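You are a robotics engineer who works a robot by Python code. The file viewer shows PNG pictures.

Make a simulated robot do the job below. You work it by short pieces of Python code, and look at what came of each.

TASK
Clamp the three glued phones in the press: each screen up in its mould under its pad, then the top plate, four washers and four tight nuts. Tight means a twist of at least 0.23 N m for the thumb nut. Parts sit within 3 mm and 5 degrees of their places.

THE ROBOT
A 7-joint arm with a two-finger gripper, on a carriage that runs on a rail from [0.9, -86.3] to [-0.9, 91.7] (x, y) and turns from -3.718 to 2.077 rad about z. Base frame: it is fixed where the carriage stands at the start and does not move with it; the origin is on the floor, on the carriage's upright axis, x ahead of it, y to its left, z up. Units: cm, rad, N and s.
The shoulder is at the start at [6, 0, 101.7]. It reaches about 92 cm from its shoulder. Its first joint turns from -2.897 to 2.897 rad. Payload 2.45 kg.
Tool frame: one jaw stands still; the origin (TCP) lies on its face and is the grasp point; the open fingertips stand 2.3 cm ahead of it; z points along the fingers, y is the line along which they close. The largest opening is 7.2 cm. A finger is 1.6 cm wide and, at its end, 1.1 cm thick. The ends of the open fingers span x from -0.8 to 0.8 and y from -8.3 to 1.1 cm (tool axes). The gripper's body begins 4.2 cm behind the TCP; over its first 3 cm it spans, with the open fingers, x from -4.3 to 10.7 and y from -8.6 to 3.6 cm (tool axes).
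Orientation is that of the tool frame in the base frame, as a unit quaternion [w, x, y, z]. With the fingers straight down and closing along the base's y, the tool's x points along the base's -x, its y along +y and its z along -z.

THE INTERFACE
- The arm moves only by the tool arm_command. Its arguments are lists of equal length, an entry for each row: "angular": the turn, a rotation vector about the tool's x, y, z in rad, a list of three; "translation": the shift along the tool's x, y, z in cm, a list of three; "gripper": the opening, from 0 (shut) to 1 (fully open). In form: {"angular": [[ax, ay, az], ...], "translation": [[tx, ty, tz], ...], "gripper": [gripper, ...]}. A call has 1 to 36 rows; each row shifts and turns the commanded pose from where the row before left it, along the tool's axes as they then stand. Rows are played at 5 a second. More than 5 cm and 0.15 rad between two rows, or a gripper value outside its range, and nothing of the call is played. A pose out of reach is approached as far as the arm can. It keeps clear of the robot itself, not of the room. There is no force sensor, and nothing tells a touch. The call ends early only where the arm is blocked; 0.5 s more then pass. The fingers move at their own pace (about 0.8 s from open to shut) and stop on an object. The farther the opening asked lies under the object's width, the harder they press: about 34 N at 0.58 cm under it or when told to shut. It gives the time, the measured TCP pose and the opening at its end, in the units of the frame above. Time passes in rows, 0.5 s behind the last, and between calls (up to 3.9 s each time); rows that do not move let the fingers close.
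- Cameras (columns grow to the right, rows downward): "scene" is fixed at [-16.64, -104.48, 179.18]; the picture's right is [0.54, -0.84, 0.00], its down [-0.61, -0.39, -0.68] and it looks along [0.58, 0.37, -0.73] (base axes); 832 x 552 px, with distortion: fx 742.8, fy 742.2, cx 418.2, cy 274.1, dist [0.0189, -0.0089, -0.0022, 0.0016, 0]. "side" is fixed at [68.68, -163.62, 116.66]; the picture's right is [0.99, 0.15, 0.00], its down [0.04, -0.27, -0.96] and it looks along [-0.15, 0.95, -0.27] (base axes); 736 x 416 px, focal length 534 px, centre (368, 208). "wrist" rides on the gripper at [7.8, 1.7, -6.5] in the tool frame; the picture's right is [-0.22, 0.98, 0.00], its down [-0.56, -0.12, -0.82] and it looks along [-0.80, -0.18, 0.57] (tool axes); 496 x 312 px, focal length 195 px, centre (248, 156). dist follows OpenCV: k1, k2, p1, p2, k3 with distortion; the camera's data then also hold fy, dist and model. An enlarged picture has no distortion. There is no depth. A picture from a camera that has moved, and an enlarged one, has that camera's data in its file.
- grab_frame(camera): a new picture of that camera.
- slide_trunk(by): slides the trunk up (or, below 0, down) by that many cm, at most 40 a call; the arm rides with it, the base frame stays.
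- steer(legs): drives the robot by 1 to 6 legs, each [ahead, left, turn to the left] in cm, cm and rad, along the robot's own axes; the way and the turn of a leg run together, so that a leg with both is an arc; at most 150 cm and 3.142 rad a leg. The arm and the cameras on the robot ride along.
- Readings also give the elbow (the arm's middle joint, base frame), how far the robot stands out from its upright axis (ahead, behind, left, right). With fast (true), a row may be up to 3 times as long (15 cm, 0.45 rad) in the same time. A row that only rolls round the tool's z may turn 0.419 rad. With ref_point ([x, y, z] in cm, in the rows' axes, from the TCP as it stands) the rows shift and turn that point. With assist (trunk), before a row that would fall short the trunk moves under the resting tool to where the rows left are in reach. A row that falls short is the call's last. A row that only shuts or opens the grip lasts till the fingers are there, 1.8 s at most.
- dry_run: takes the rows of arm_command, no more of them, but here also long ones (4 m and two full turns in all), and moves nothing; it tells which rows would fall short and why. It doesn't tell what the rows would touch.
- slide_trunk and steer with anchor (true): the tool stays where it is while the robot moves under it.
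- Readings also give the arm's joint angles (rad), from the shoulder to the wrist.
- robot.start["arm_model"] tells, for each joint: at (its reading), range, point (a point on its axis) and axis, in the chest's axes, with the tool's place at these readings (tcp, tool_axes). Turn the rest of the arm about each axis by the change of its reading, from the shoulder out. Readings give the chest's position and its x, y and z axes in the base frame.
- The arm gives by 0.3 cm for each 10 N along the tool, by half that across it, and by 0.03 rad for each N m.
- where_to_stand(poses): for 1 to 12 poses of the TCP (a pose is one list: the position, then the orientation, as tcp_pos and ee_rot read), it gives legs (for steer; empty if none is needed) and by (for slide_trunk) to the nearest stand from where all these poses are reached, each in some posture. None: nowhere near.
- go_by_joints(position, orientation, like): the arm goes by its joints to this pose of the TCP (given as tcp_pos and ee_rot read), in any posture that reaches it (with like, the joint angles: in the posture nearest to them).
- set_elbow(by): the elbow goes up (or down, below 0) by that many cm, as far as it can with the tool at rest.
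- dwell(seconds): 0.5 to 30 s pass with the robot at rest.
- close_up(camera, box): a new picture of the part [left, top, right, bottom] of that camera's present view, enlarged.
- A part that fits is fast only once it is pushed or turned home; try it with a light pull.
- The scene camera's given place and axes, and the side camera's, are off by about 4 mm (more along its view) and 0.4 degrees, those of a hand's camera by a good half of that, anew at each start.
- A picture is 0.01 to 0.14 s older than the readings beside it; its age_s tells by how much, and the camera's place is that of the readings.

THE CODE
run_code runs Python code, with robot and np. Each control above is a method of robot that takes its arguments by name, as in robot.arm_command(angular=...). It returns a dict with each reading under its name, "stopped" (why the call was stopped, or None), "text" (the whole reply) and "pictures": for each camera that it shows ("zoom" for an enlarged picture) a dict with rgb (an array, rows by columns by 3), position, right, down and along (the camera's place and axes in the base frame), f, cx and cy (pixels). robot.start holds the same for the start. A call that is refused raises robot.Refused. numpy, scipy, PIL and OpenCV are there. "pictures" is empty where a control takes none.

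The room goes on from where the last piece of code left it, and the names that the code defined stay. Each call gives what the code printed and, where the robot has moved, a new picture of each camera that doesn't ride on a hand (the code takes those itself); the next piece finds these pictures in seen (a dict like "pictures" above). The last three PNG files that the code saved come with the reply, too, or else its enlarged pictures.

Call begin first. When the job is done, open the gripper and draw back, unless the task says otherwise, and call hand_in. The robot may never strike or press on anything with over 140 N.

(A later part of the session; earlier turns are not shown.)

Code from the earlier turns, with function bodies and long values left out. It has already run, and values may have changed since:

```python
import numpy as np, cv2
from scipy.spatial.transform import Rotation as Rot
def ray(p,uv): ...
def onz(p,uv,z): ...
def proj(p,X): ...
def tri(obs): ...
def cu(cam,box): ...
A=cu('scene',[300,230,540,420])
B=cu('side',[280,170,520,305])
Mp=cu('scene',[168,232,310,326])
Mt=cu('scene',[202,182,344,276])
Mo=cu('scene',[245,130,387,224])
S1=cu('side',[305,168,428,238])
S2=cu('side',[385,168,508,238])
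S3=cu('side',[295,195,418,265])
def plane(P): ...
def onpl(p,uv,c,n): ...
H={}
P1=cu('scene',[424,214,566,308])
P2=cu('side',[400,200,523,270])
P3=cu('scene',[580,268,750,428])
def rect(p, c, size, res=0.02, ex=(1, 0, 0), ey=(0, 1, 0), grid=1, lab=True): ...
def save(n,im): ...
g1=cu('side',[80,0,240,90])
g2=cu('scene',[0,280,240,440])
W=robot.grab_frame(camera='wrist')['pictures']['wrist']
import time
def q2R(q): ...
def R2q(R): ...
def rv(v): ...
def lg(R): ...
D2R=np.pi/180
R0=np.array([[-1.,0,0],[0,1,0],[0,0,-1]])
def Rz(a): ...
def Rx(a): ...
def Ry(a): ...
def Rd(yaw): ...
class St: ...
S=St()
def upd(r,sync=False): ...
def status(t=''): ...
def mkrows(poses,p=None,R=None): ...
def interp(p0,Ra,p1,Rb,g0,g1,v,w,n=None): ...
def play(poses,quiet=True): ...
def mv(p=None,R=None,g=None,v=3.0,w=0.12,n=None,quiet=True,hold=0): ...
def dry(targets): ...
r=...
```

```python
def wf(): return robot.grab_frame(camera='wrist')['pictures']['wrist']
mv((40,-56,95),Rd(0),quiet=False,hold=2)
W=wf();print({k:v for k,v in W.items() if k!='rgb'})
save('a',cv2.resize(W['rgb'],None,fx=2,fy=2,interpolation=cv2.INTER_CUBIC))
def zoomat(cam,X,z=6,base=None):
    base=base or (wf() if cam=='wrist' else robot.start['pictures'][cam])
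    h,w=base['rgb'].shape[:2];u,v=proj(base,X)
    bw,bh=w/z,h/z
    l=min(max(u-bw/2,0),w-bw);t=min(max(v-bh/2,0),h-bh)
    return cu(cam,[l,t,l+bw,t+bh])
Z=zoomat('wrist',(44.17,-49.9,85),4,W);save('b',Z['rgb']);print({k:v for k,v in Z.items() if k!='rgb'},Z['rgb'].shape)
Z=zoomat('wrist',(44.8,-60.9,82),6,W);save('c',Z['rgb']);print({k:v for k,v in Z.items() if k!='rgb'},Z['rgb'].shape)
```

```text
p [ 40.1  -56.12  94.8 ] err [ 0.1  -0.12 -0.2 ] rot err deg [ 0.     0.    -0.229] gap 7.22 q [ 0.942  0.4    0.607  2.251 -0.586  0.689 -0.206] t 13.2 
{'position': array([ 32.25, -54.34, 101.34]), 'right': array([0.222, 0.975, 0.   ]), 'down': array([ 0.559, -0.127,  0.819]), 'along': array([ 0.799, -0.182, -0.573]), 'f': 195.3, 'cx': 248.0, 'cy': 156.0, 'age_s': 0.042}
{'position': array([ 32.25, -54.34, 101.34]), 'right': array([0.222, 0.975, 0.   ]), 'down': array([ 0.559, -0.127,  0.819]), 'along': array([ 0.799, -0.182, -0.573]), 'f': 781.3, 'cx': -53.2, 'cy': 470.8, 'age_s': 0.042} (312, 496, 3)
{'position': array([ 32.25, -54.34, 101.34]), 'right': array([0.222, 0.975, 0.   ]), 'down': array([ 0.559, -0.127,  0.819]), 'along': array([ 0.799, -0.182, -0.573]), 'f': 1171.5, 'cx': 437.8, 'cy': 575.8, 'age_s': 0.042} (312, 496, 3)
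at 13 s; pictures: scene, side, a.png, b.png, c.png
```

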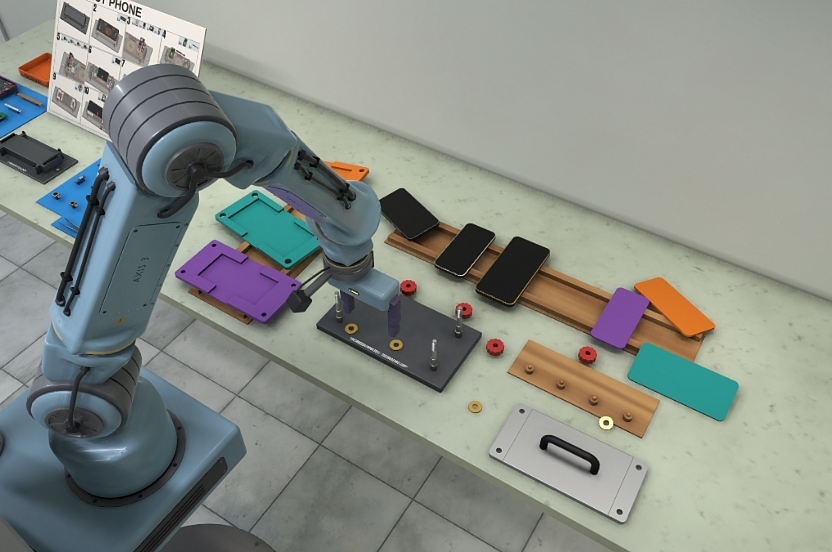

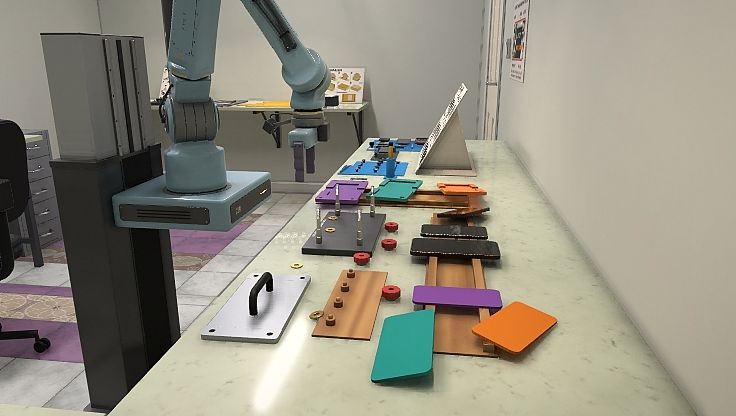

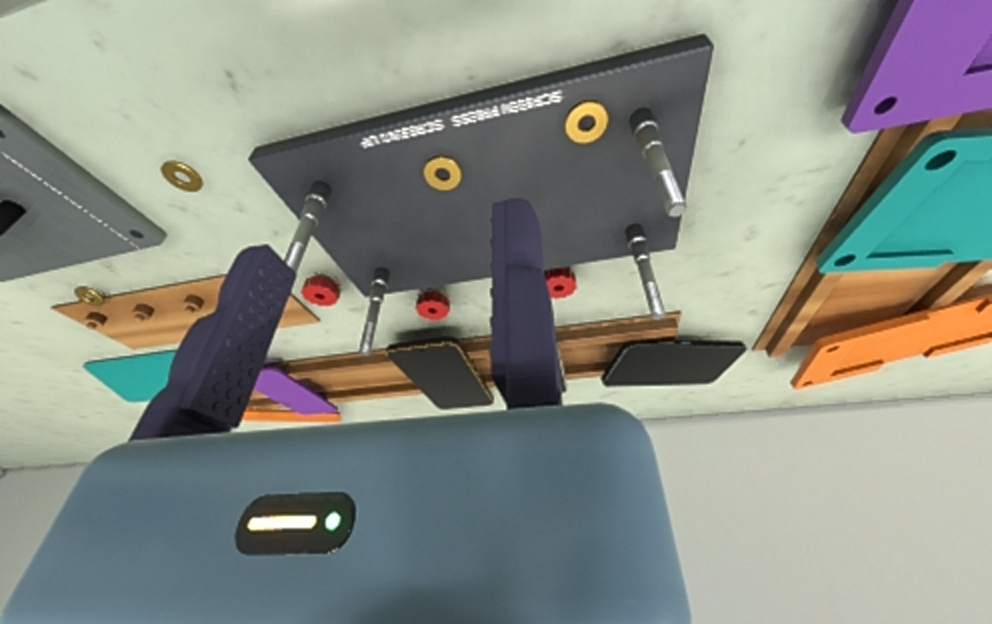

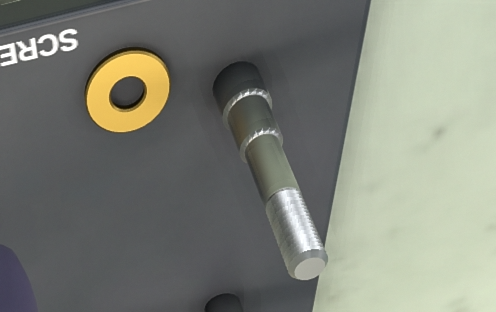

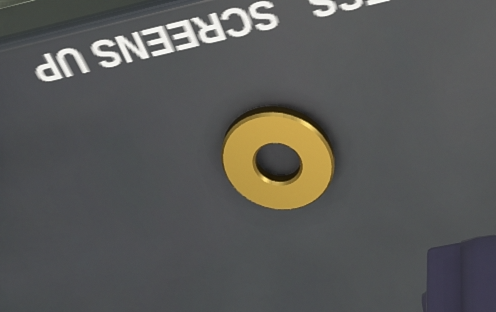

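```python
import scipy.ndimage as ndi
from scipy.optimize import least_squares
def mosaic(cam,z=3,box=None):
    h,w=robot.start['pictures'][cam]['rgb'].shape[:2]
    bw,bh=w/z,h/z
    if box is None: box=(0,0,w,h)
    nx=int(np.ceil((box[2]-box[0])/bw-1e-6));ny=int(np.ceil((box[3]-box[1])/bh-1e-6))
    l0=min(box[0],w-nx*bw);t0=min(box[1],h-ny*bh)
    tiles=[cu(cam,[l0+i*bw,t0+j*bh,l0+(i+1)*bw,t0+(j+1)*bh]) for j in range(ny) for i in range(nx)]
    t=tiles[0];P={k:v for k,v in t.items() if k!='rgb'}
    Wd,Hd=nx*w,ny*h
    im=np.zeros((Hd,Wd,3),np.uint8)
    for q in tiles:
        s=t['f']/q['f'];M=np.array([[s,0,t['cx']-s*q['cx']],[0,s,t['cy']-s*q['cy']]])
        a=cv2.warpAffine(np.ascontiguousarray(q['rgb']),M,(Wd,Hd),flags=cv2.INTER_CUBIC,borderMode=cv2.BORDER_REPLICATE)
        hh,ww=q['rgb'].shape[:2]
        m=cv2.warpAffine(np.ones((hh,ww),np.uint8),M,(Wd,Hd),flags=cv2.INTER_NEAREST)
        m2=cv2.dilate(m,np.ones((9,9),np.uint8))
        sel=(m>0)|((m2>0)&(im.sum(2)==0))
        im[sel]=a[sel]
    P['rgb']=im;P['cam']=cam;P['cp']=S.cp.copy();P['cR']=S.cR.copy();P['mp']=S.p.copy();P['mR']=S.R.copy();P['q']=S.q.copy()
    return P
t0=time.time();M=mosaic('wrist',4,(0,0,496,234));print(time.time()-t0,M['rgb'].shape,M['f'],M['cx'],M['cy'])
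save('a',M['rgb'])
Rc=np.array([W['right'],W['down'],W['along']]).T
print(S.R.T@Rc, S.R.T@(W['position']-S.p), W['position'].tolist(),W['right'].tolist())
```

```text
8.990421295166016 (936, 1984, 3) 781.3 992.0 624.0
[[-0.218 -0.56  -0.8  ]
 [ 0.976 -0.125 -0.178]
 [ 0.    -0.819  0.573]] [ 7.857  1.749 -6.54 ] [32.25, -54.34, 101.34] [0.2216, 0.9751, 0.0]
at 13 s; pictures: a.png
```

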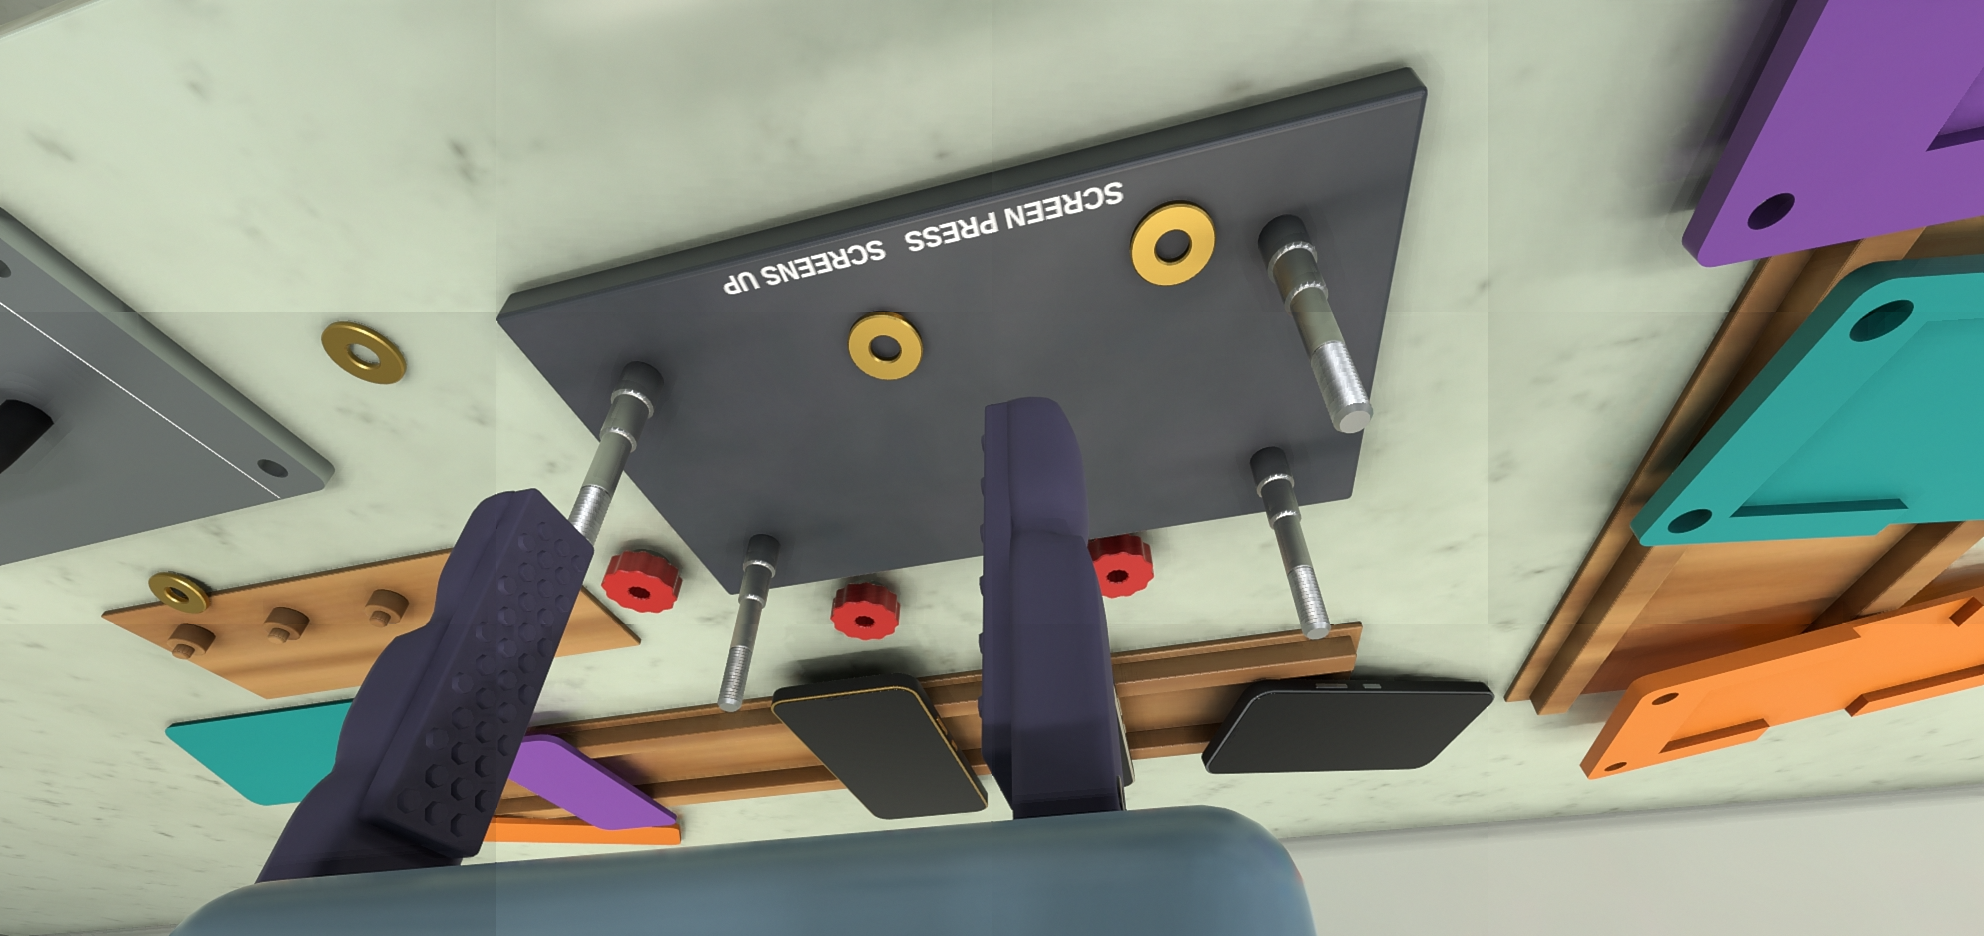

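```python
V=[M]
def view(p,R,z=4,box=(0,0,496,234)):
    mv(p,R,hold=3);status();m=mosaic('wrist',z,box);V.append(m);return m
C=np.array([48,-58,0.])
for yaw in (50,110,-50,-110):
    view(C-11*Rz(yaw)[:,0]+[0,0,98],Rd(yaw))
save('a',np.vstack([np.hstack([cv2.resize(v['rgb'],None,fx=.4,fy=.4,interpolation=cv2.INTER_AREA) for v in V[i:i+2]]) for i in (1,3)]))
```

```text
p [ 41.02 -66.46  97.89] err [ 0.091 -0.034 -0.11 ] rot err deg [-0.104 -0.048 -0.202] gap 7.22 q [ 1.265  0.515  0.815  2.016 -0.766  0.962 -1.283] t 15.5 
 p [ 51.65 -68.31  98.06] err [-0.112  0.027  0.06 ] rot err deg [-0.028  0.16  -0.209] gap 7.22 q [ 1.124  0.768  0.915  1.651 -1.03   1.264 -2.272] t 18.0 
 p [ 40.96 -49.71  98.12] err [ 0.031 -0.136  0.12 ] rot err deg [-0.097 -0.208 -0.311] gap 7.22 q [ 0.693  0.272  0.494  2.262 -0.408  0.75   0.639] t 23.5 
 p [ 51.85 -47.66  97.97] err [ 0.088  0.003 -0.03 ] rot err deg [ 0.188  0.131 -0.363] gap 7.22 q [ 0.344  0.452  0.232  1.929 -0.38   0.908  1.651] t 26.0
at 26 s; pictures: scene, side, a.png
```

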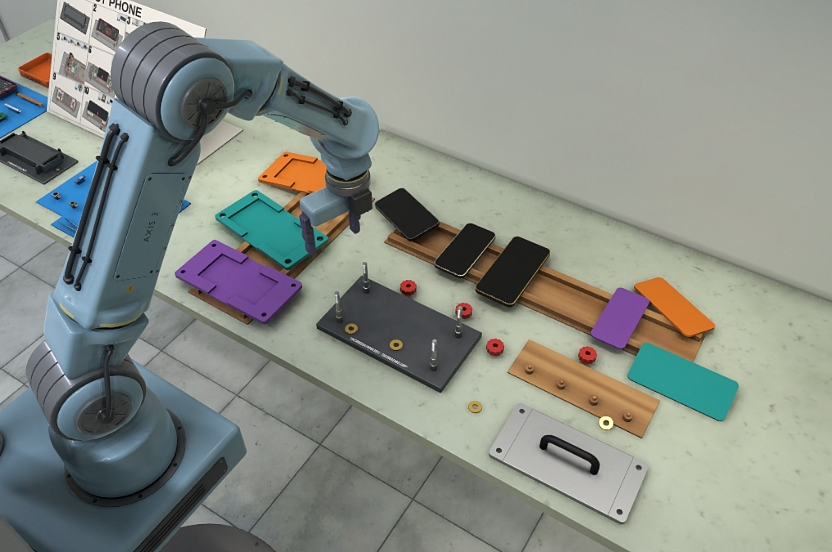

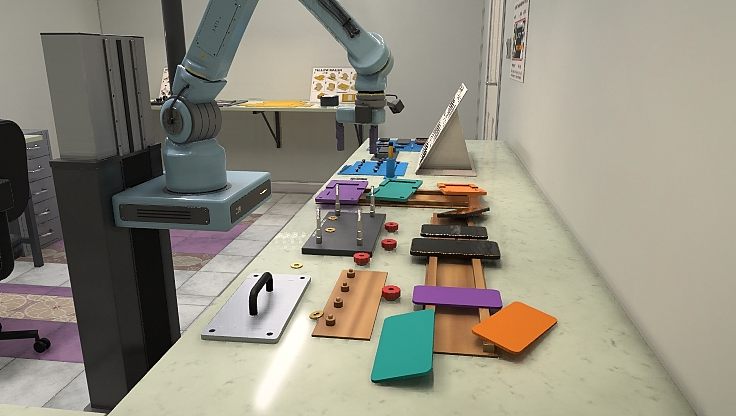

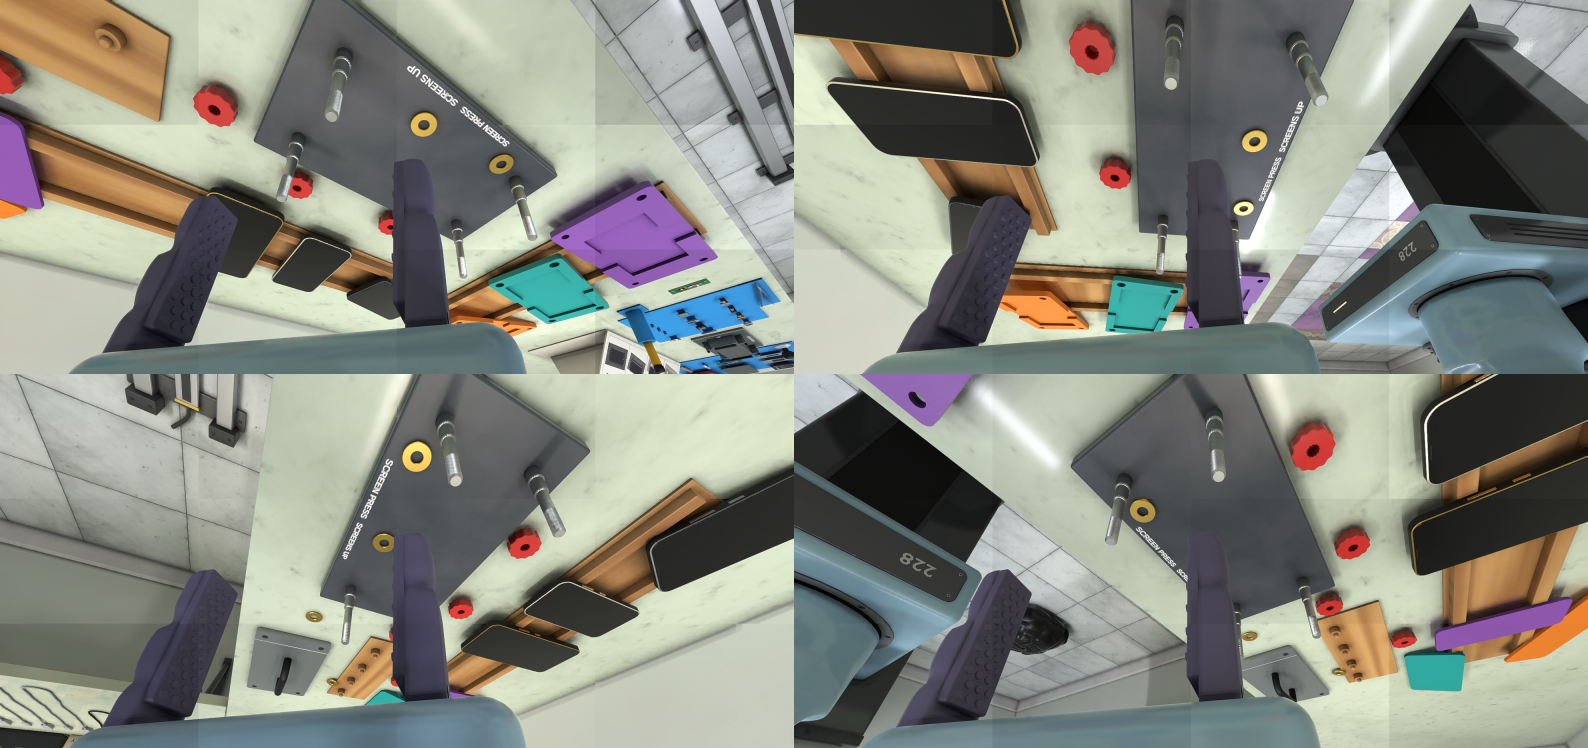

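```python
n0=len(V)
view((50,-50,100),Rd(-90)@Ry(30))
view((55,-26,100),Rd(-90)@Ry(30))
view((68,-24,98),Rd(-120)@Ry(30))
view((70,-50,98),Rd(-140)@Ry(35))
view((62,-66,100),Rd(-140)@Ry(35))
view((48,-76,100),Rd(-120)@Ry(30))
def sheet(ims,nc=2,f=.4):
    ims=[cv2.resize(v['rgb'] if isinstance(v,dict) else v,None,fx=f,fy=f,interpolation=cv2.INTER_AREA if f<1 else cv2.INTER_CUBIC) for v in ims]
    h=max(i.shape[0] for i in ims);w=max(i.shape[1] for i in ims)
    ims=[np.pad(i,((0,h-i.shape[0]),(0,w-i.shape[1]),(0,0))) for i in ims]
    while len(ims)%nc: ims.append(ims[0]*0)
    return np.vstack([np.hstack(ims[i:i+nc]) for i in range(0,len(ims),nc)])
save('a',sheet(V[n0:]))
```

```text
p [ 50.04 -49.98  99.98] err [ 0.04  0.02 -0.02] rot err deg [-0.08  -0.308 -0.418] gap 7.22 q [ 0.846  0.539  0.595  1.885 -0.054  1.133  0.805] t 27.9 
 p [ 55.23 -26.05  99.98] err [ 0.23 -0.05 -0.02] rot err deg [-0.158 -0.229 -0.397] gap 7.22 q [0.33  0.574 0.607 1.831 0.068 0.857 1.321] t 30.4 
 p [ 68.09 -24.    98.03] err [0.09 0.   0.03] rot err deg [-0.328 -0.027  0.028] gap 7.22 q [0.04  0.73  0.305 1.494 0.145 0.73  1.819] t 32.1 
 p [ 70.06 -50.01  98.19] err [ 0.06 -0.01  0.19] rot err deg [-0.128 -0.22  -0.089] gap 7.22 q [0.501 0.754 0.351 1.487 0.272 0.721 1.637] t 34.6 
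 p [ 62.13 -66.25 100.21] err [ 0.13 -0.25  0.21] rot err deg [-0.128 -0.22  -0.089] gap 7.22 q [0.845 0.73  0.408 1.475 0.176 0.958 1.356] t 36.5 
 p [ 48.11 -76.15 100.33] err [ 0.11 -0.15  0.33] rot err deg [-0.211 -0.052 -0.33 ] gap 7.22 q [ 1.14   0.716  0.445  1.485 -0.133  1.335  0.829] t 38.4
at 38 s; pictures: scene, side, a.png
```

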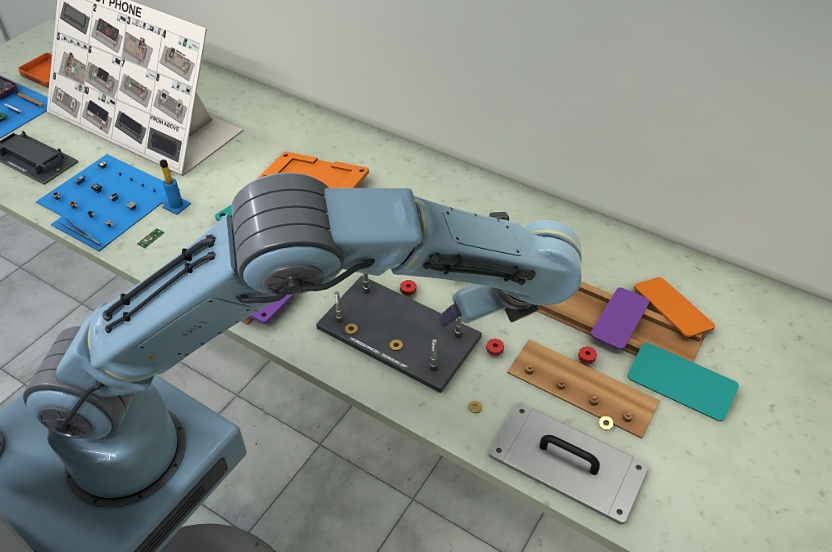

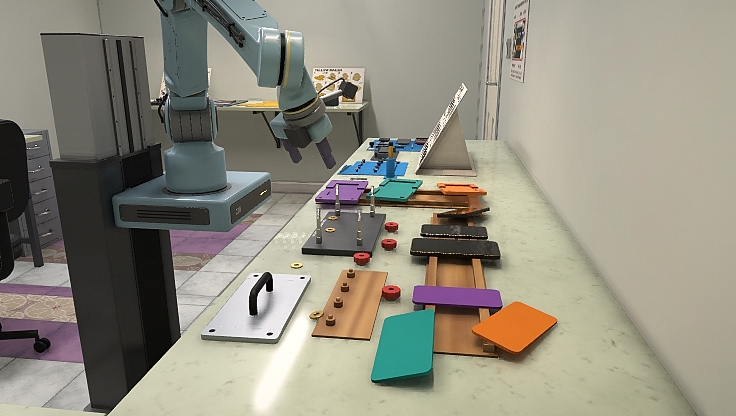

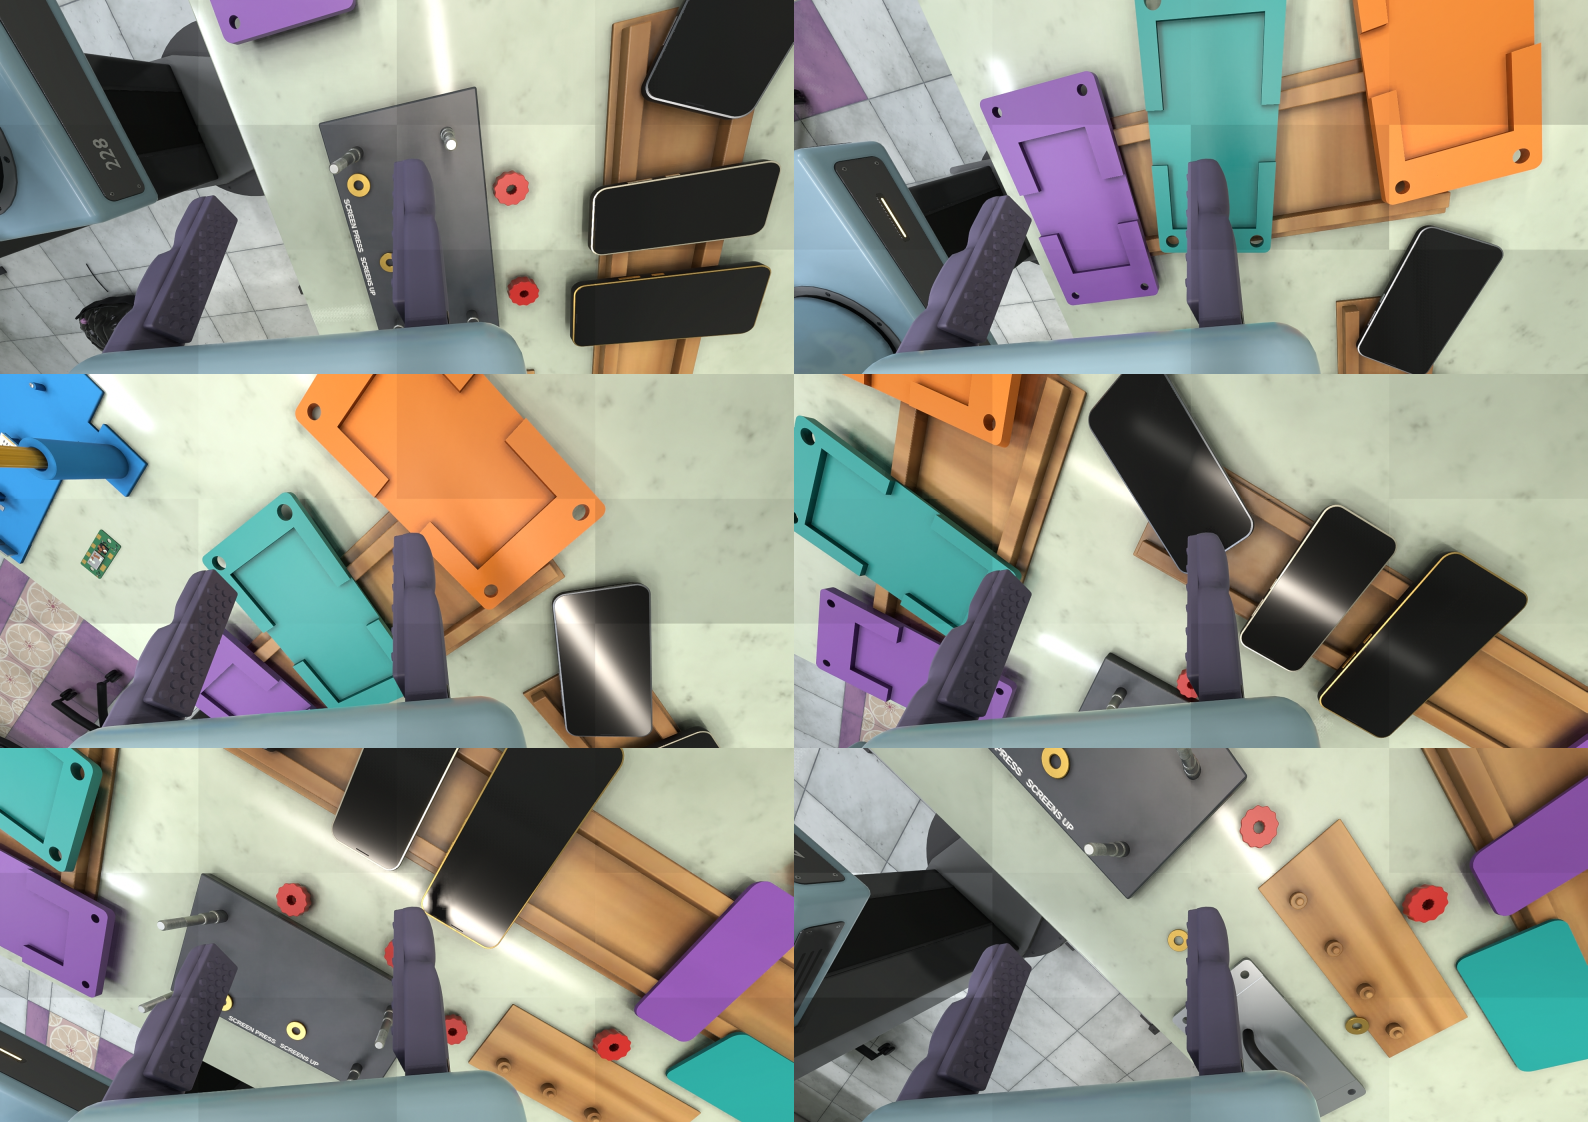

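```python
def samp(im,uv):
    uv=np.asarray(uv,np.float32);sh=uv.shape[:-1]
    u=(uv[...,0]-0.5).reshape(-1);v=(uv[...,1]-0.5).reshape(-1);n=len(u);m=int(np.ceil(n/2000))
    u=np.pad(u,(0,m*2000-n)).reshape(m,2000);v=np.pad(v,(0,m*2000-n)).reshape(m,2000)
    o=cv2.remap(im,u,v,cv2.INTER_CUBIC,borderMode=cv2.BORDER_REPLICATE)
    return o.reshape(m*2000,-1)[:n].reshape(sh+(-1,))
def fimg(p):
    if '_f' not in p: p['_f']=np.ascontiguousarray(p['rgb']).astype(np.float32)
    return p['_f']
def patch(p,c,ex,ey,half,res):
    a=np.arange(-half,half+res/2,res)
    X=np.array(c)+a[None,:,None]*ex-a[:,None,None]*ey
    return samp(fimg(p),proj(p,X.reshape(-1,3)).reshape(len(a),len(a),2))
def basis(n):
    n=np.array(n,float);ex=np.array([1.,0,0])-n*n[0];ex/=np.linalg.norm(ex);return ex,np.cross(n,ex)
def fitcirc(p,c,rads,n=(0,0,1),search=0.6,res=0.01,sig=1.5):
    ex,ey=basis(n);half=max(rads)+search+0.15
    im=patch(p,c,ex,ey,half,res);N=im.shape[0];c0=(N-1)/2
    g=cv2.GaussianBlur(np.sqrt(np.clip(im,1,255))*16,(0,0),sig)
    gx=cv2.Sobel(g,cv2.CV_32F,1,0)/8;gy=cv2.Sobel(g,cv2.CV_32F,0,1)/8
    th=np.linspace(0,2*np.pi,48,endpoint=False);k=int(search/res)
    acc=np.zeros((2*k+1,2*k+1),np.float32)
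    for t in th:
        d=np.sqrt(np.sqrt(((gx*np.cos(t)+gy*np.sin(t))**2).sum(2))).astype(np.float32)
        for r in rads: acc+=cv2.getRectSubPix(d,(2*k+1,2*k+1),(c0+r/res*np.cos(t),c0+r/res*np.sin(t)))
    acc/=len(th)*len(rads)
    j,i=np.unravel_index(acc.argmax(),acc.shape);di=dj=0
    if 0<i<2*k and 0<j<2*k:
        di=0.5*(acc[j,i-1]-acc[j,i+1])/(acc[j,i-1]-2*acc[j,i]+acc[j,i+1]);dj=0.5*(acc[j-1,i]-acc[j+1,i])/(acc[j-1,i]-2*acc[j,i]+acc[j+1,i])
    a,b=(i+di-k)*res,-(j+dj-k)*res
    X=np.array(c)+a*ex+b*ey
    vis=np.clip(im,0,255).astype(np.uint8).copy()
    for r in rads:
        for t in th[::2]: cv2.circle(vis,(int(round(c0+a/res+r/res*np.cos(t))),int(round(c0-b/res+r/res*np.sin(t)))),1,(0,255,0),-1)
    return X,float(acc.max()),vis
gm=np.zeros(V[0]['rgb'].shape[:2],np.uint8)
cv2.fillPoly(gm,[np.array([(975,390),(1065,390),(1100,540),(1135,800),(1260,800),(1330,936),(150,936),(250,870),(335,710),(430,580),(480,490),(540,480),(600,545),(485,850),(1005,810),(975,750)])],1)
gm=cv2.dilate(gm,np.ones((25,25),np.uint8))
def visible(p,X,m=25):
    if (np.array(X)-p['position'])@p['along']<2: return False
    u,v=proj(p,X);h,w=p['rgb'].shape[:2]
    if not(m<u<w-m and m<v<h-m): return False
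    if p.get('cam')=='wrist' and p['rgb'].shape[:2]==gm.shape and gm[int(v),int(u)]: return False
    return True
LM={}
for i,h in enumerate(H['p']): LM['p%d'%i]=[h[0],[0.45],(0,0,1)]
th_=[h[0] for h in H['t']];th_.append(th_[0]+th_[2]-th_[1])
for i,h in enumerate(th_): LM['t%d'%i]=[h,[0.65],(0,0,1)]
for i,h in enumerate(H['o']): LM['o%d'%i]=[h[0],[0.55],(0,0.129,0.992)]
LM['w1']=[np.array([43.594,-52.676,81.95]),[0.44,1.08],(0,0,1)]
LM['w2']=[np.array([44.835,-60.916,81.95]),[0.44,1.08],(0,0,1)]
LM['w3']=[np.array([42.318,-77.343,80.55]),[0.44,1.08],(0,0,1)]
for k,X in dict(n1=(56.94,-55.43,82.05),n2=(57.64,-66.39,82.05),n3=(53.65,-74.69,82.05),n4=(59.97,-88.2,82.05)).items(): LM[k]=[np.array(X),[0.41],(0,0,1)]
for k,X in dict(s0=(44.17,-49.89,88.9),s1=(52.1,-49.88,88.9),s2=(52.29,-68.4,88.9),s3=(44.35,-68.5,88.9)).items(): LM[k]=[np.array(X),[0.27],(0,0,1)]
def detect(views,keys,search=0.6):
    ob=[];vs=[]
    for vi,p in views:
        for k in keys:
            c,rads,n=LM[k]
            if not visible(p,c): continue
            d=c-p['position']
            if p.get('cam')=='wrist' and (np.linalg.norm(d)>45 or -d[2]/np.linalg.norm(d)<0.55): continue
            X,sc,vis=fitcirc(p,c,rads,n,search)
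            vis=cv2.resize(vis,(110,110),interpolation=cv2.INTER_AREA);cv2.putText(vis,f'{len(ob)} {vi} {k}',(1,10),0,0.38,(255,255,0),1)
            ob.append((vi,k,X,sc));vs.append(vis)
    return ob,vs
ob,vs=detect(list(enumerate(V)),list(LM))
save('a',sheet(vs,14,1))
print(len(ob))
```

```text
68
at 38 s; pictures: a.png
```

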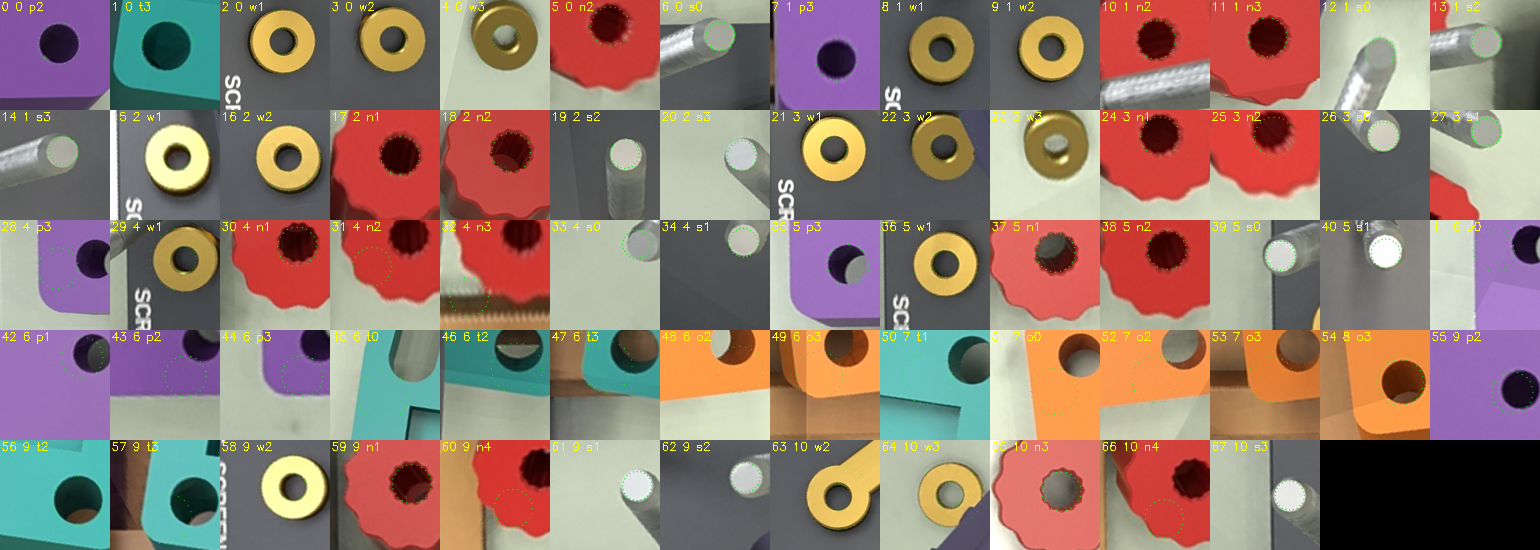

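```python
RC0=np.mean([v['mR'].T@np.array([v['right'],v['down'],v['along']]).T for v in V],0);U,_,Vt=np.linalg.svd(RC0);RC0=U@Vt
TC0=np.mean([v['mR'].T@(v['position']-v['mp']) for v in V],0);print(TC0,RC0)
CAL=dict(t=TC0.copy(),R=RC0.copy())
def setpose(p,tp,tR):
    Rc=tR@CAL['R'];p['position']=tp+tR@CAL['t'];p['right'],p['down'],p['along']=Rc[:,0].copy(),Rc[:,1].copy(),Rc[:,2].copy();p['tp']=tp.copy();p['tR']=tR.copy();return p
def touv(ob,bad=()):
    return [(vi,k,proj(V[vi],X)) for i,(vi,k,X,sc) in enumerate(ob) if i not in bad]
def BA(obs,sp=0.06,sr=0.002,spx=0.7,src='c'):
    keys=sorted({k for _,k,_ in obs});ki={k:i for i,k in enumerate(keys)};nv=len(V)
    L0=np.array([LM[k][0] for k in keys])
    vi=np.array([o[0] for o in obs]);li=np.array([ki[o[1]] for o in obs]);uv=np.array([o[2] for o in obs])
    f=np.array([V[i]['f'] for i in vi]);cc=np.array([[V[i]['cx'],V[i]['cy']] for i in vi])
    cp=np.array([v[src+'p'] for v in V]);cR=np.array([v[src+'R'] for v in V])
    def un(x):
        t=TC0+x[:3];R=RC0@rv(x[3:6]);d=x[6:6+6*nv].reshape(nv,6);L=L0+x[6+6*nv:].reshape(-1,3)
        return t,R,d,L,cp+d[:,:3],Rot.from_rotvec(d[:,3:]).as_matrix()@cR
    def res(x):
        t,R,d,L,tp,tR=un(x)
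        Xt=np.einsum('nji,nj->ni',tR[vi],L[li]-tp[vi]);c=(Xt-t)@R
        e=(c[:,:2]/c[:,2:]*f[:,None]+cc-uv)/spx
        n=np.linalg.norm(e,axis=1,keepdims=True)+1e-9
        e=e/n*np.sqrt(4*np.log1p(n**2/4))
        return np.r_[e.ravel(),d[:,:3].ravel()/sp,d[:,3:].ravel()/sr,x[:3]/0.3,x[3:6]/0.006,(L-L0).ravel()/1.0]
    s=least_squares(res,np.zeros(6+6*nv+L0.size),x_scale='jac')
    t,R,d,L,tp,tR=un(s.x);CAL['t'],CAL['R']=t,R
    for i,v in enumerate(V): setpose(v,tp[i],tR[i])
    for k in keys: LM[k][0]=L[ki[k]]
    e=np.array([np.linalg.norm(proj(V[a],LM[k][0])-u) for a,k,u in obs])
    cov=np.linalg.inv(s.jac.T@s.jac)
    print('cost',s.cost,'med px',np.median(e),'ext',s.x[:3],s.x[3:6]/D2R,'sd',np.sqrt(np.diag(cov)[:3]),np.sqrt(np.diag(cov)[3:6])/D2R)
    return e,d
obs=touv(ob,bad=[28,31,32,41,42,43,44,45,46,47,48,49,50,51,52,53,57,60,66,12,33])
e,d=BA(obs,sp=0.15,sr=0.004,spx=2)
ob,vs=detect(list(enumerate(V)),list(LM),0.8);obs=touv(ob);e,d=BA(obs,sp=0.15,sr=0.004,spx=1.5)
ob,vs=detect(list(enumerate(V)),list(LM),0.5);obs=touv(ob);e,d=BA(obs,sp=0.1,sr=0.003,spx=1)
save('a',sheet(vs,14,1));print(np.round(e,1))
for v,dd in zip(V,d): print(dd[:3],dd[3:]/D2R,'| read',v['mp']-v['cp'],lg(v['mR']@v['cR'].T)/D2R)
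```

```text
[ 7.763  1.747 -6.483] [[-0.218 -0.56  -0.799]
 [ 0.976 -0.126 -0.178]
 [-0.001 -0.819  0.574]]
cost 7.4503550709542505 med px 0.43759400272296917 ext [-0.024 -0.004 -0.043] [ 0.045 -0.218  0.062] sd [0.125 0.099 0.188] [0.195 0.2   0.201]
cost 49.92861391329035 med px 0.4007559955273988 ext [-0.051 -0.004 -0.137] [ 0.142 -0.203  0.058] sd [0.097 0.085 0.156] [0.155 0.155 0.148]
cost 42.00180482765045 med px 0.3279811698526074 ext [-0.02   0.024 -0.033] [ 0.129 -0.224  0.072] sd [0.07  0.062 0.128] [0.114 0.119 0.113]
[ 0.1  0.1  0.5  0.2  0.4  0.3  0.3  0.6  0.2  0.2  0.1  0.2  0.2  1.   1.3  0.8  0.5  0.4  0.3  0.2  0.5  1.   0.2  0.2  0.1  0.4  0.2  0.5 15.8  0.4  0.3
  0.4  0.3  0.3 22.6  0.8  0.4  0.6  0.4  0.4  1.1  0.8  0.   0.   0.3  0.3  0.1  0.2  0.3  0.4  0.   0.  12.6  0.4  0.   0.1  0.2  0.1  0.   1.   0.6  0.1
  0.7  0.5  0.4  0.4  0.6  0.3  0.1  0.2]
[-0.05  -0.085 -0.164] [-0.037  0.028  0.037] | read [ 0.1  -0.12 -0.2 ] [ 0.     0.    -0.229]
[ 0.052  0.024 -0.063] [ 0.029 -0.009  0.031] | read [ 0.091 -0.034 -0.11 ] [-0.104 -0.048 -0.202]
[-0.08   0.107  0.006] [-0.033  0.146  0.008] | read [-0.112  0.027  0.06 ] [-0.028  0.16  -0.209]
[-0.008  0.006  0.07 ] [-0.119 -0.048 -0.132] | read [ 0.031 -0.136  0.12 ] [-0.097 -0.208 -0.311]
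[-0.034  0.038 -0.068] [0.166 0.227 0.026] | read [ 0.088  0.003 -0.03 ] [ 0.188  0.131 -0.363]
[-0.029 -0.059  0.065] [-0.034 -0.082 -0.07 ] | read [ 0.04  0.02 -0.02] [-0.08  -0.308 -0.418]
[ 0.06  -0.004  0.003] [-0.006 -0.077  0.077] | read [ 0.23 -0.05 -0.02] [-0.158 -0.229 -0.397]
[-0.058 -0.005  0.001] [ 0.002  0.027 -0.065] | read [0.09 0.   0.03] [-0.328 -0.027  0.028]
[-0.001 -0.025 -0.017] [-0.032  0.002  0.003] | read [ 0.06 -0.01  0.19] [-0.128 -0.22  -0.089]
[ 0.056 -0.001  0.13 ] [ 0.096 -0.065 -0.015] | read [ 0.13 -0.25  0.21] [-0.128 -0.22  -0.089]
[ 0.087 -0.015  0.062] [ 0.048 -0.041 -0.041] | read [ 0.11 -0.15  0.33] [-0.211 -0.052 -0.33 ]
at 38 s; pictures: a.png
```

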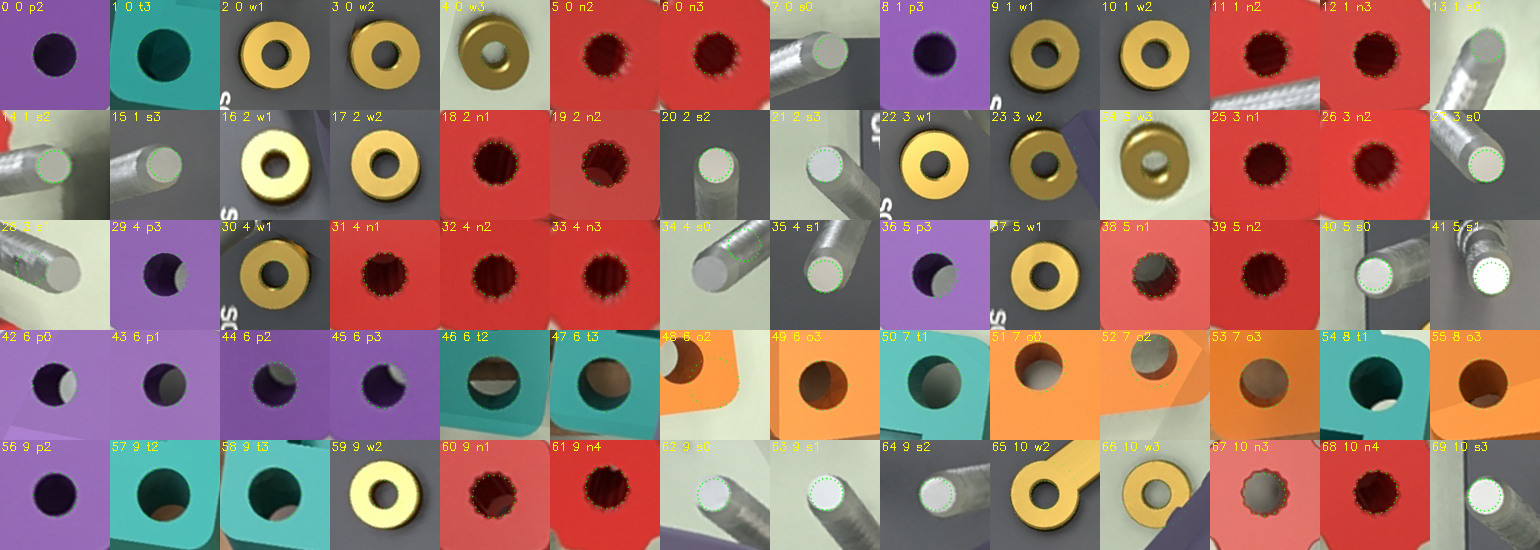

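```python
for k in ('s0','s1','s2','s3'): LM[k][1]=[0.3]
dl=LM['o3'][0]-H['o'][3][0]
for i in (0,1,2): LM['o%d'%i][0]=H['o'][i][0]+dl
ob,vs=detect(list(enumerate(V)),list(LM),0.25);obs=touv(ob)
e,d=BA(obs,sp=0.1,sr=0.003,spx=0.7,src='m')
print(np.round(e,1))
for v,dd in zip(V,d): print(dd[:3],dd[3:]/D2R,'| vs cmd',v['tp']-v['cp'],lg(v['tR']@v['cR'].T)/D2R)
for k in LM: print(k,LM[k][0])
for a,b in ('s0','s1'),('s1','s2'),('s2','s3'),('s3','s0'),('p0','p1'),('p1','p2'),('p2','p3'),('p3','p0'): print(a,b,np.linalg.norm(LM[a][0]-LM[b][0]))
```

```text
cost 7.699032284147903 med px 0.09111157797319291 ext [ 0.083  0.013 -0.114] [ 0.124 -0.176  0.004] sd [0.066 0.058 0.124] [0.094 0.111 0.107]
[0.  0.  0.2 0.  0.1 0.1 0.1 0.2 0.  0.1 0.  0.2 0.1 0.1 0.2 0.  0.5 0.4 0.2 0.1 0.2 0.1 0.1 0.1 0.1 0.1 0.  0.2 0.1 0.1 0.2 0.1 0.1 0.2 0.1 0.1 0.1 0.1 0.2
 0.  0.2 0.1 0.  0.  0.1 0.1 0.  0.  0.  0.1 0.  0.  0.  0.1 0.1 0.1 0.1 0.  0.  0.4 0.2 0.  0.2 0.  0.1 0.1 0.3 0.2 0.  0.1]
[-0.053 -0.005  0.004] [-0.049 -0.022 -0.026] | vs cmd [ 0.047 -0.125 -0.196] [-0.049 -0.022 -0.255]
[-0.015  0.031  0.077] [ 0.055  0.045 -0.053] | vs cmd [ 0.076 -0.003 -0.033] [-0.049 -0.004 -0.255]
[ 0.04  -0.017 -0.023] [-0.063 -0.041 -0.02 ] | vs cmd [-0.073  0.009  0.037] [-0.091  0.119 -0.229]
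[ 0.026  0.078 -0.028] [ 0.016  0.022 -0.079] | vs cmd [ 0.057 -0.058  0.092] [-0.081 -0.186 -0.389]
[-0.012 -0.058 -0.033] [-0.069  0.04   0.119] | vs cmd [ 0.076 -0.055 -0.063] [ 0.119  0.172 -0.244]
[-0.012 -0.126  0.097] [-0.026  0.029  0.042] | vs cmd [ 0.028 -0.106  0.077] [-0.106 -0.278 -0.376]
[ 0.024  0.043 -0.001] [ 0.042 -0.036  0.027] | vs cmd [ 0.254 -0.007 -0.021] [-0.116 -0.265 -0.37 ]
[-0.051 -0.007 -0.   ] [-0.013  0.03  -0.045] | vs cmd [ 0.039 -0.007  0.03 ] [-0.341  0.004 -0.018]
[ 0.006 -0.027 -0.014] [-0.027  0.001  0.021] | vs cmd [ 0.066 -0.037  0.176] [-0.155 -0.22  -0.068]
[0.028 0.116 0.035] [ 0.058 -0.041 -0.08 ] | vs cmd [ 0.158 -0.134  0.245] [-0.07  -0.261 -0.169]
[-0.007 -0.016 -0.119] [ 0.002 -0.022  0.054] | vs cmd [ 0.103 -0.166  0.211] [-0.208 -0.074 -0.276]
p0 [ 37.854 -19.549  82.659]
p1 [ 45.811 -19.467  82.767]
p2 [ 45.869 -38.22   82.387]
p3 [ 37.875 -38.313  82.376]
t0 [ 52.548 -15.346  83.094]
t1 [ 60.641 -16.232  82.447]
t2 [ 57.875 -34.807  82.389]
t3 [ 49.969 -33.618  82.388]
o0 [ 67.232 -12.924  81.063]
o1 [ 74.971 -12.193  80.918]
o2 [ 77.419 -30.388  83.536]
o3 [ 69.489 -31.325  83.679]
w1 [ 43.961 -52.228  81.616]
w2 [ 45.203 -60.557  81.614]
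w3 [ 42.669 -77.214  80.219]
n1 [ 57.405 -54.971  81.627]
n2 [ 58.111 -66.047  81.636]
n3 [ 54.071 -74.457  81.634]
n4 [ 60.906 -87.881  81.785]
s0 [ 44.485 -49.439  88.602]
s1 [ 52.477 -49.353  88.601]
s2 [ 52.677 -68.139  88.619]
s3 [ 44.692 -68.217  88.599]
s0 s1 7.99236649129968
s1 s2 18.786515300446464
s2 s3 7.985829346646261
s3 s0 18.779540031534196
p0 p1 7.958176056137814
p1 p2 18.756933335791704
p2 p3 7.993686226119091
p3 p0 18.765811586846773
at 38 s; pictures: none, as the robot has not moved
```

```python
FX={c:dict(p0=np.array(robot.start['pictures'][c]['position']),R0=np.array([robot.start['pictures'][c][k] for k in('right','down','along')]).T) for c in('scene','side')}
for c in FX:
    U,_,Vt=np.linalg.svd(FX[c]['R0']);FX[c]['R0']=U@Vt;FX[c]['p']=FX[c]['p0'].copy();FX[c]['R']=FX[c]['R0'].copy()
def fixcam(p,c):
    p['position']=FX[c]['p'].copy();p['right'],p['down'],p['along']=[FX[c]['R'][:,i].copy() for i in range(3)];p['cam']=c;return p
OLD={'scene':[A,Mp,Mt,Mo,P1,P3],'side':[B,S1,S2,S3,P2]}
def pnp(c,obs,s=1.0):
    def res(x):
        p=FX[c]['p0']+x[:3];R=rv(x[3:])@FX[c]['R0'];e=[]
        for q,X,uv in obs:
            cc=(X-p)@R;e+=list((cc[:2]/cc[2]*q['f']+[q['cx'],q['cy']]-uv)/s)
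        return np.r_[e,x[:3]/0.5,x[3:]/0.008]
    r=least_squares(res,np.zeros(6),loss='cauchy',f_scale=2,x_scale='jac');FX[c]['p']=FX[c]['p0']+r.x[:3];FX[c]['R']=rv(r.x[3:])@FX[c]['R0']
    for q in OLD[c]: fixcam(q,c)
    print(c,r.x[:3],r.x[3:]/D2R,np.round(r.fun[:-6]*s,1))
pnp('scene',[(A,LM[k][0],np.array(u)) for k,u in dict(s0=(175,180),s1=(256,95),s3=(458,319),s2=(531,224),w1=(217,285),w2=(347,332),w3=(575,511),n1=(382,161),n3=(634,334)).items()]+[(Mp,LM['p2'][0],np.array((733,311))),(Mp,LM['p3'][0],np.array((561,482))),(Mt,LM['t2'][0],np.array((690,329))),(Mo,LM['o3'][0],np.array((567,368)))],1.5)
pnp('side',[(B,LM[k][0],np.array(u)) for k,u in dict(s0=(176,46),s1=(283,50),s3=(117,115),s2=(244,121),w1=(162,148),w2=(154,184),w3=(51,293),n1=(342,166),n2=(334,219),n3=(251,262)).items()]+[(S1,LM['p2'][0],np.array((284,183))),(S1,LM['p3'][0],np.array((95,177))),(S1,LM['t2'][0],np.array((579,173))),(S2,LM['o3'][0],np.array((384,136)))],1.5)
# refine the far holes from the fixed cameras
for k,a,b,Ma,Sb in [('p0',(89.5,232),(184,76),Mp,S1),('p1',(269,78),(350,82),Mp,S1),('t0',(122,193),(509,66),Mt,S1),('t1',(309,75),(673,76),Mt,S1),('o0',(116,271),(337,92),Mo,S2),('o1',(240,148),(504,95),Mo,S2),('o2',(683,236),(574,140),Mo,S2)]:
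    X,e=tri([(Ma,np.array(a)+.5),(Sb,np.array(b)+.5)]);print(k,X,e,LM[k][0]);LM[k][0]=X
LM['n4'][0]=onz(P3,(153.5,293),81.63)
fob={};vs=[]
for c in OLD:
    o,v=detect([(i,q) for i,q in enumerate(OLD[c])],list(LM),0.2);fob[c]=o;vs+=v
save('a',sheet(vs,14,1))
```

```text
scene [-0.349 -0.172  0.175] [-0.033 -0.27   0.232] [-0.2  0.1 -0.3 -0.1 -0.5  0.5  1.1 -0.1 -0.3 -0.1 -0.4  0.1  0.4  0.   0.1  0.3 -0.1 -0.6  0.2  0.1 -0.2 -0.   0.5  0.7 -0.3 -0.9]
side [-0.009 -0.292 -0.233] [-0.005 -0.044 -0.231] [-0.5 -0.3  0.7 -0.6  0.4  0.   0.1 -1.3  0.1 -0.3  0.1 -0.1 -0.1 -0.6 -0.2  1.3  0.2  1.  -0.7  1.6 -0.3  0.4  0.6 -0.2 -0.1  0.9 -0.1 -1.6]
p0 [ 37.699 -19.494  82.371] [0.025, 0.025] [ 37.854 -19.549  82.659]
p1 [ 45.692 -19.384  82.348] [0.008, 0.008] [ 45.811 -19.467  82.767]
t0 [ 52.775 -15.013  82.393] [0.005, 0.005] [ 52.548 -15.346  83.094]
t1 [ 60.713 -16.197  82.417] [0.035, 0.035] [ 60.641 -16.232  82.447]
o0 [ 67.295 -12.88   81.122] [0.004, 0.004] [ 67.232 -12.924  81.063]
o1 [ 75.266 -11.904  81.018] [0.021, 0.021] [ 74.971 -12.193  80.918]
o2 [ 77.493 -30.389  83.484] [0.004, 0.004] [ 77.419 -30.388  83.536]
at 38 s; pictures: a.png
```

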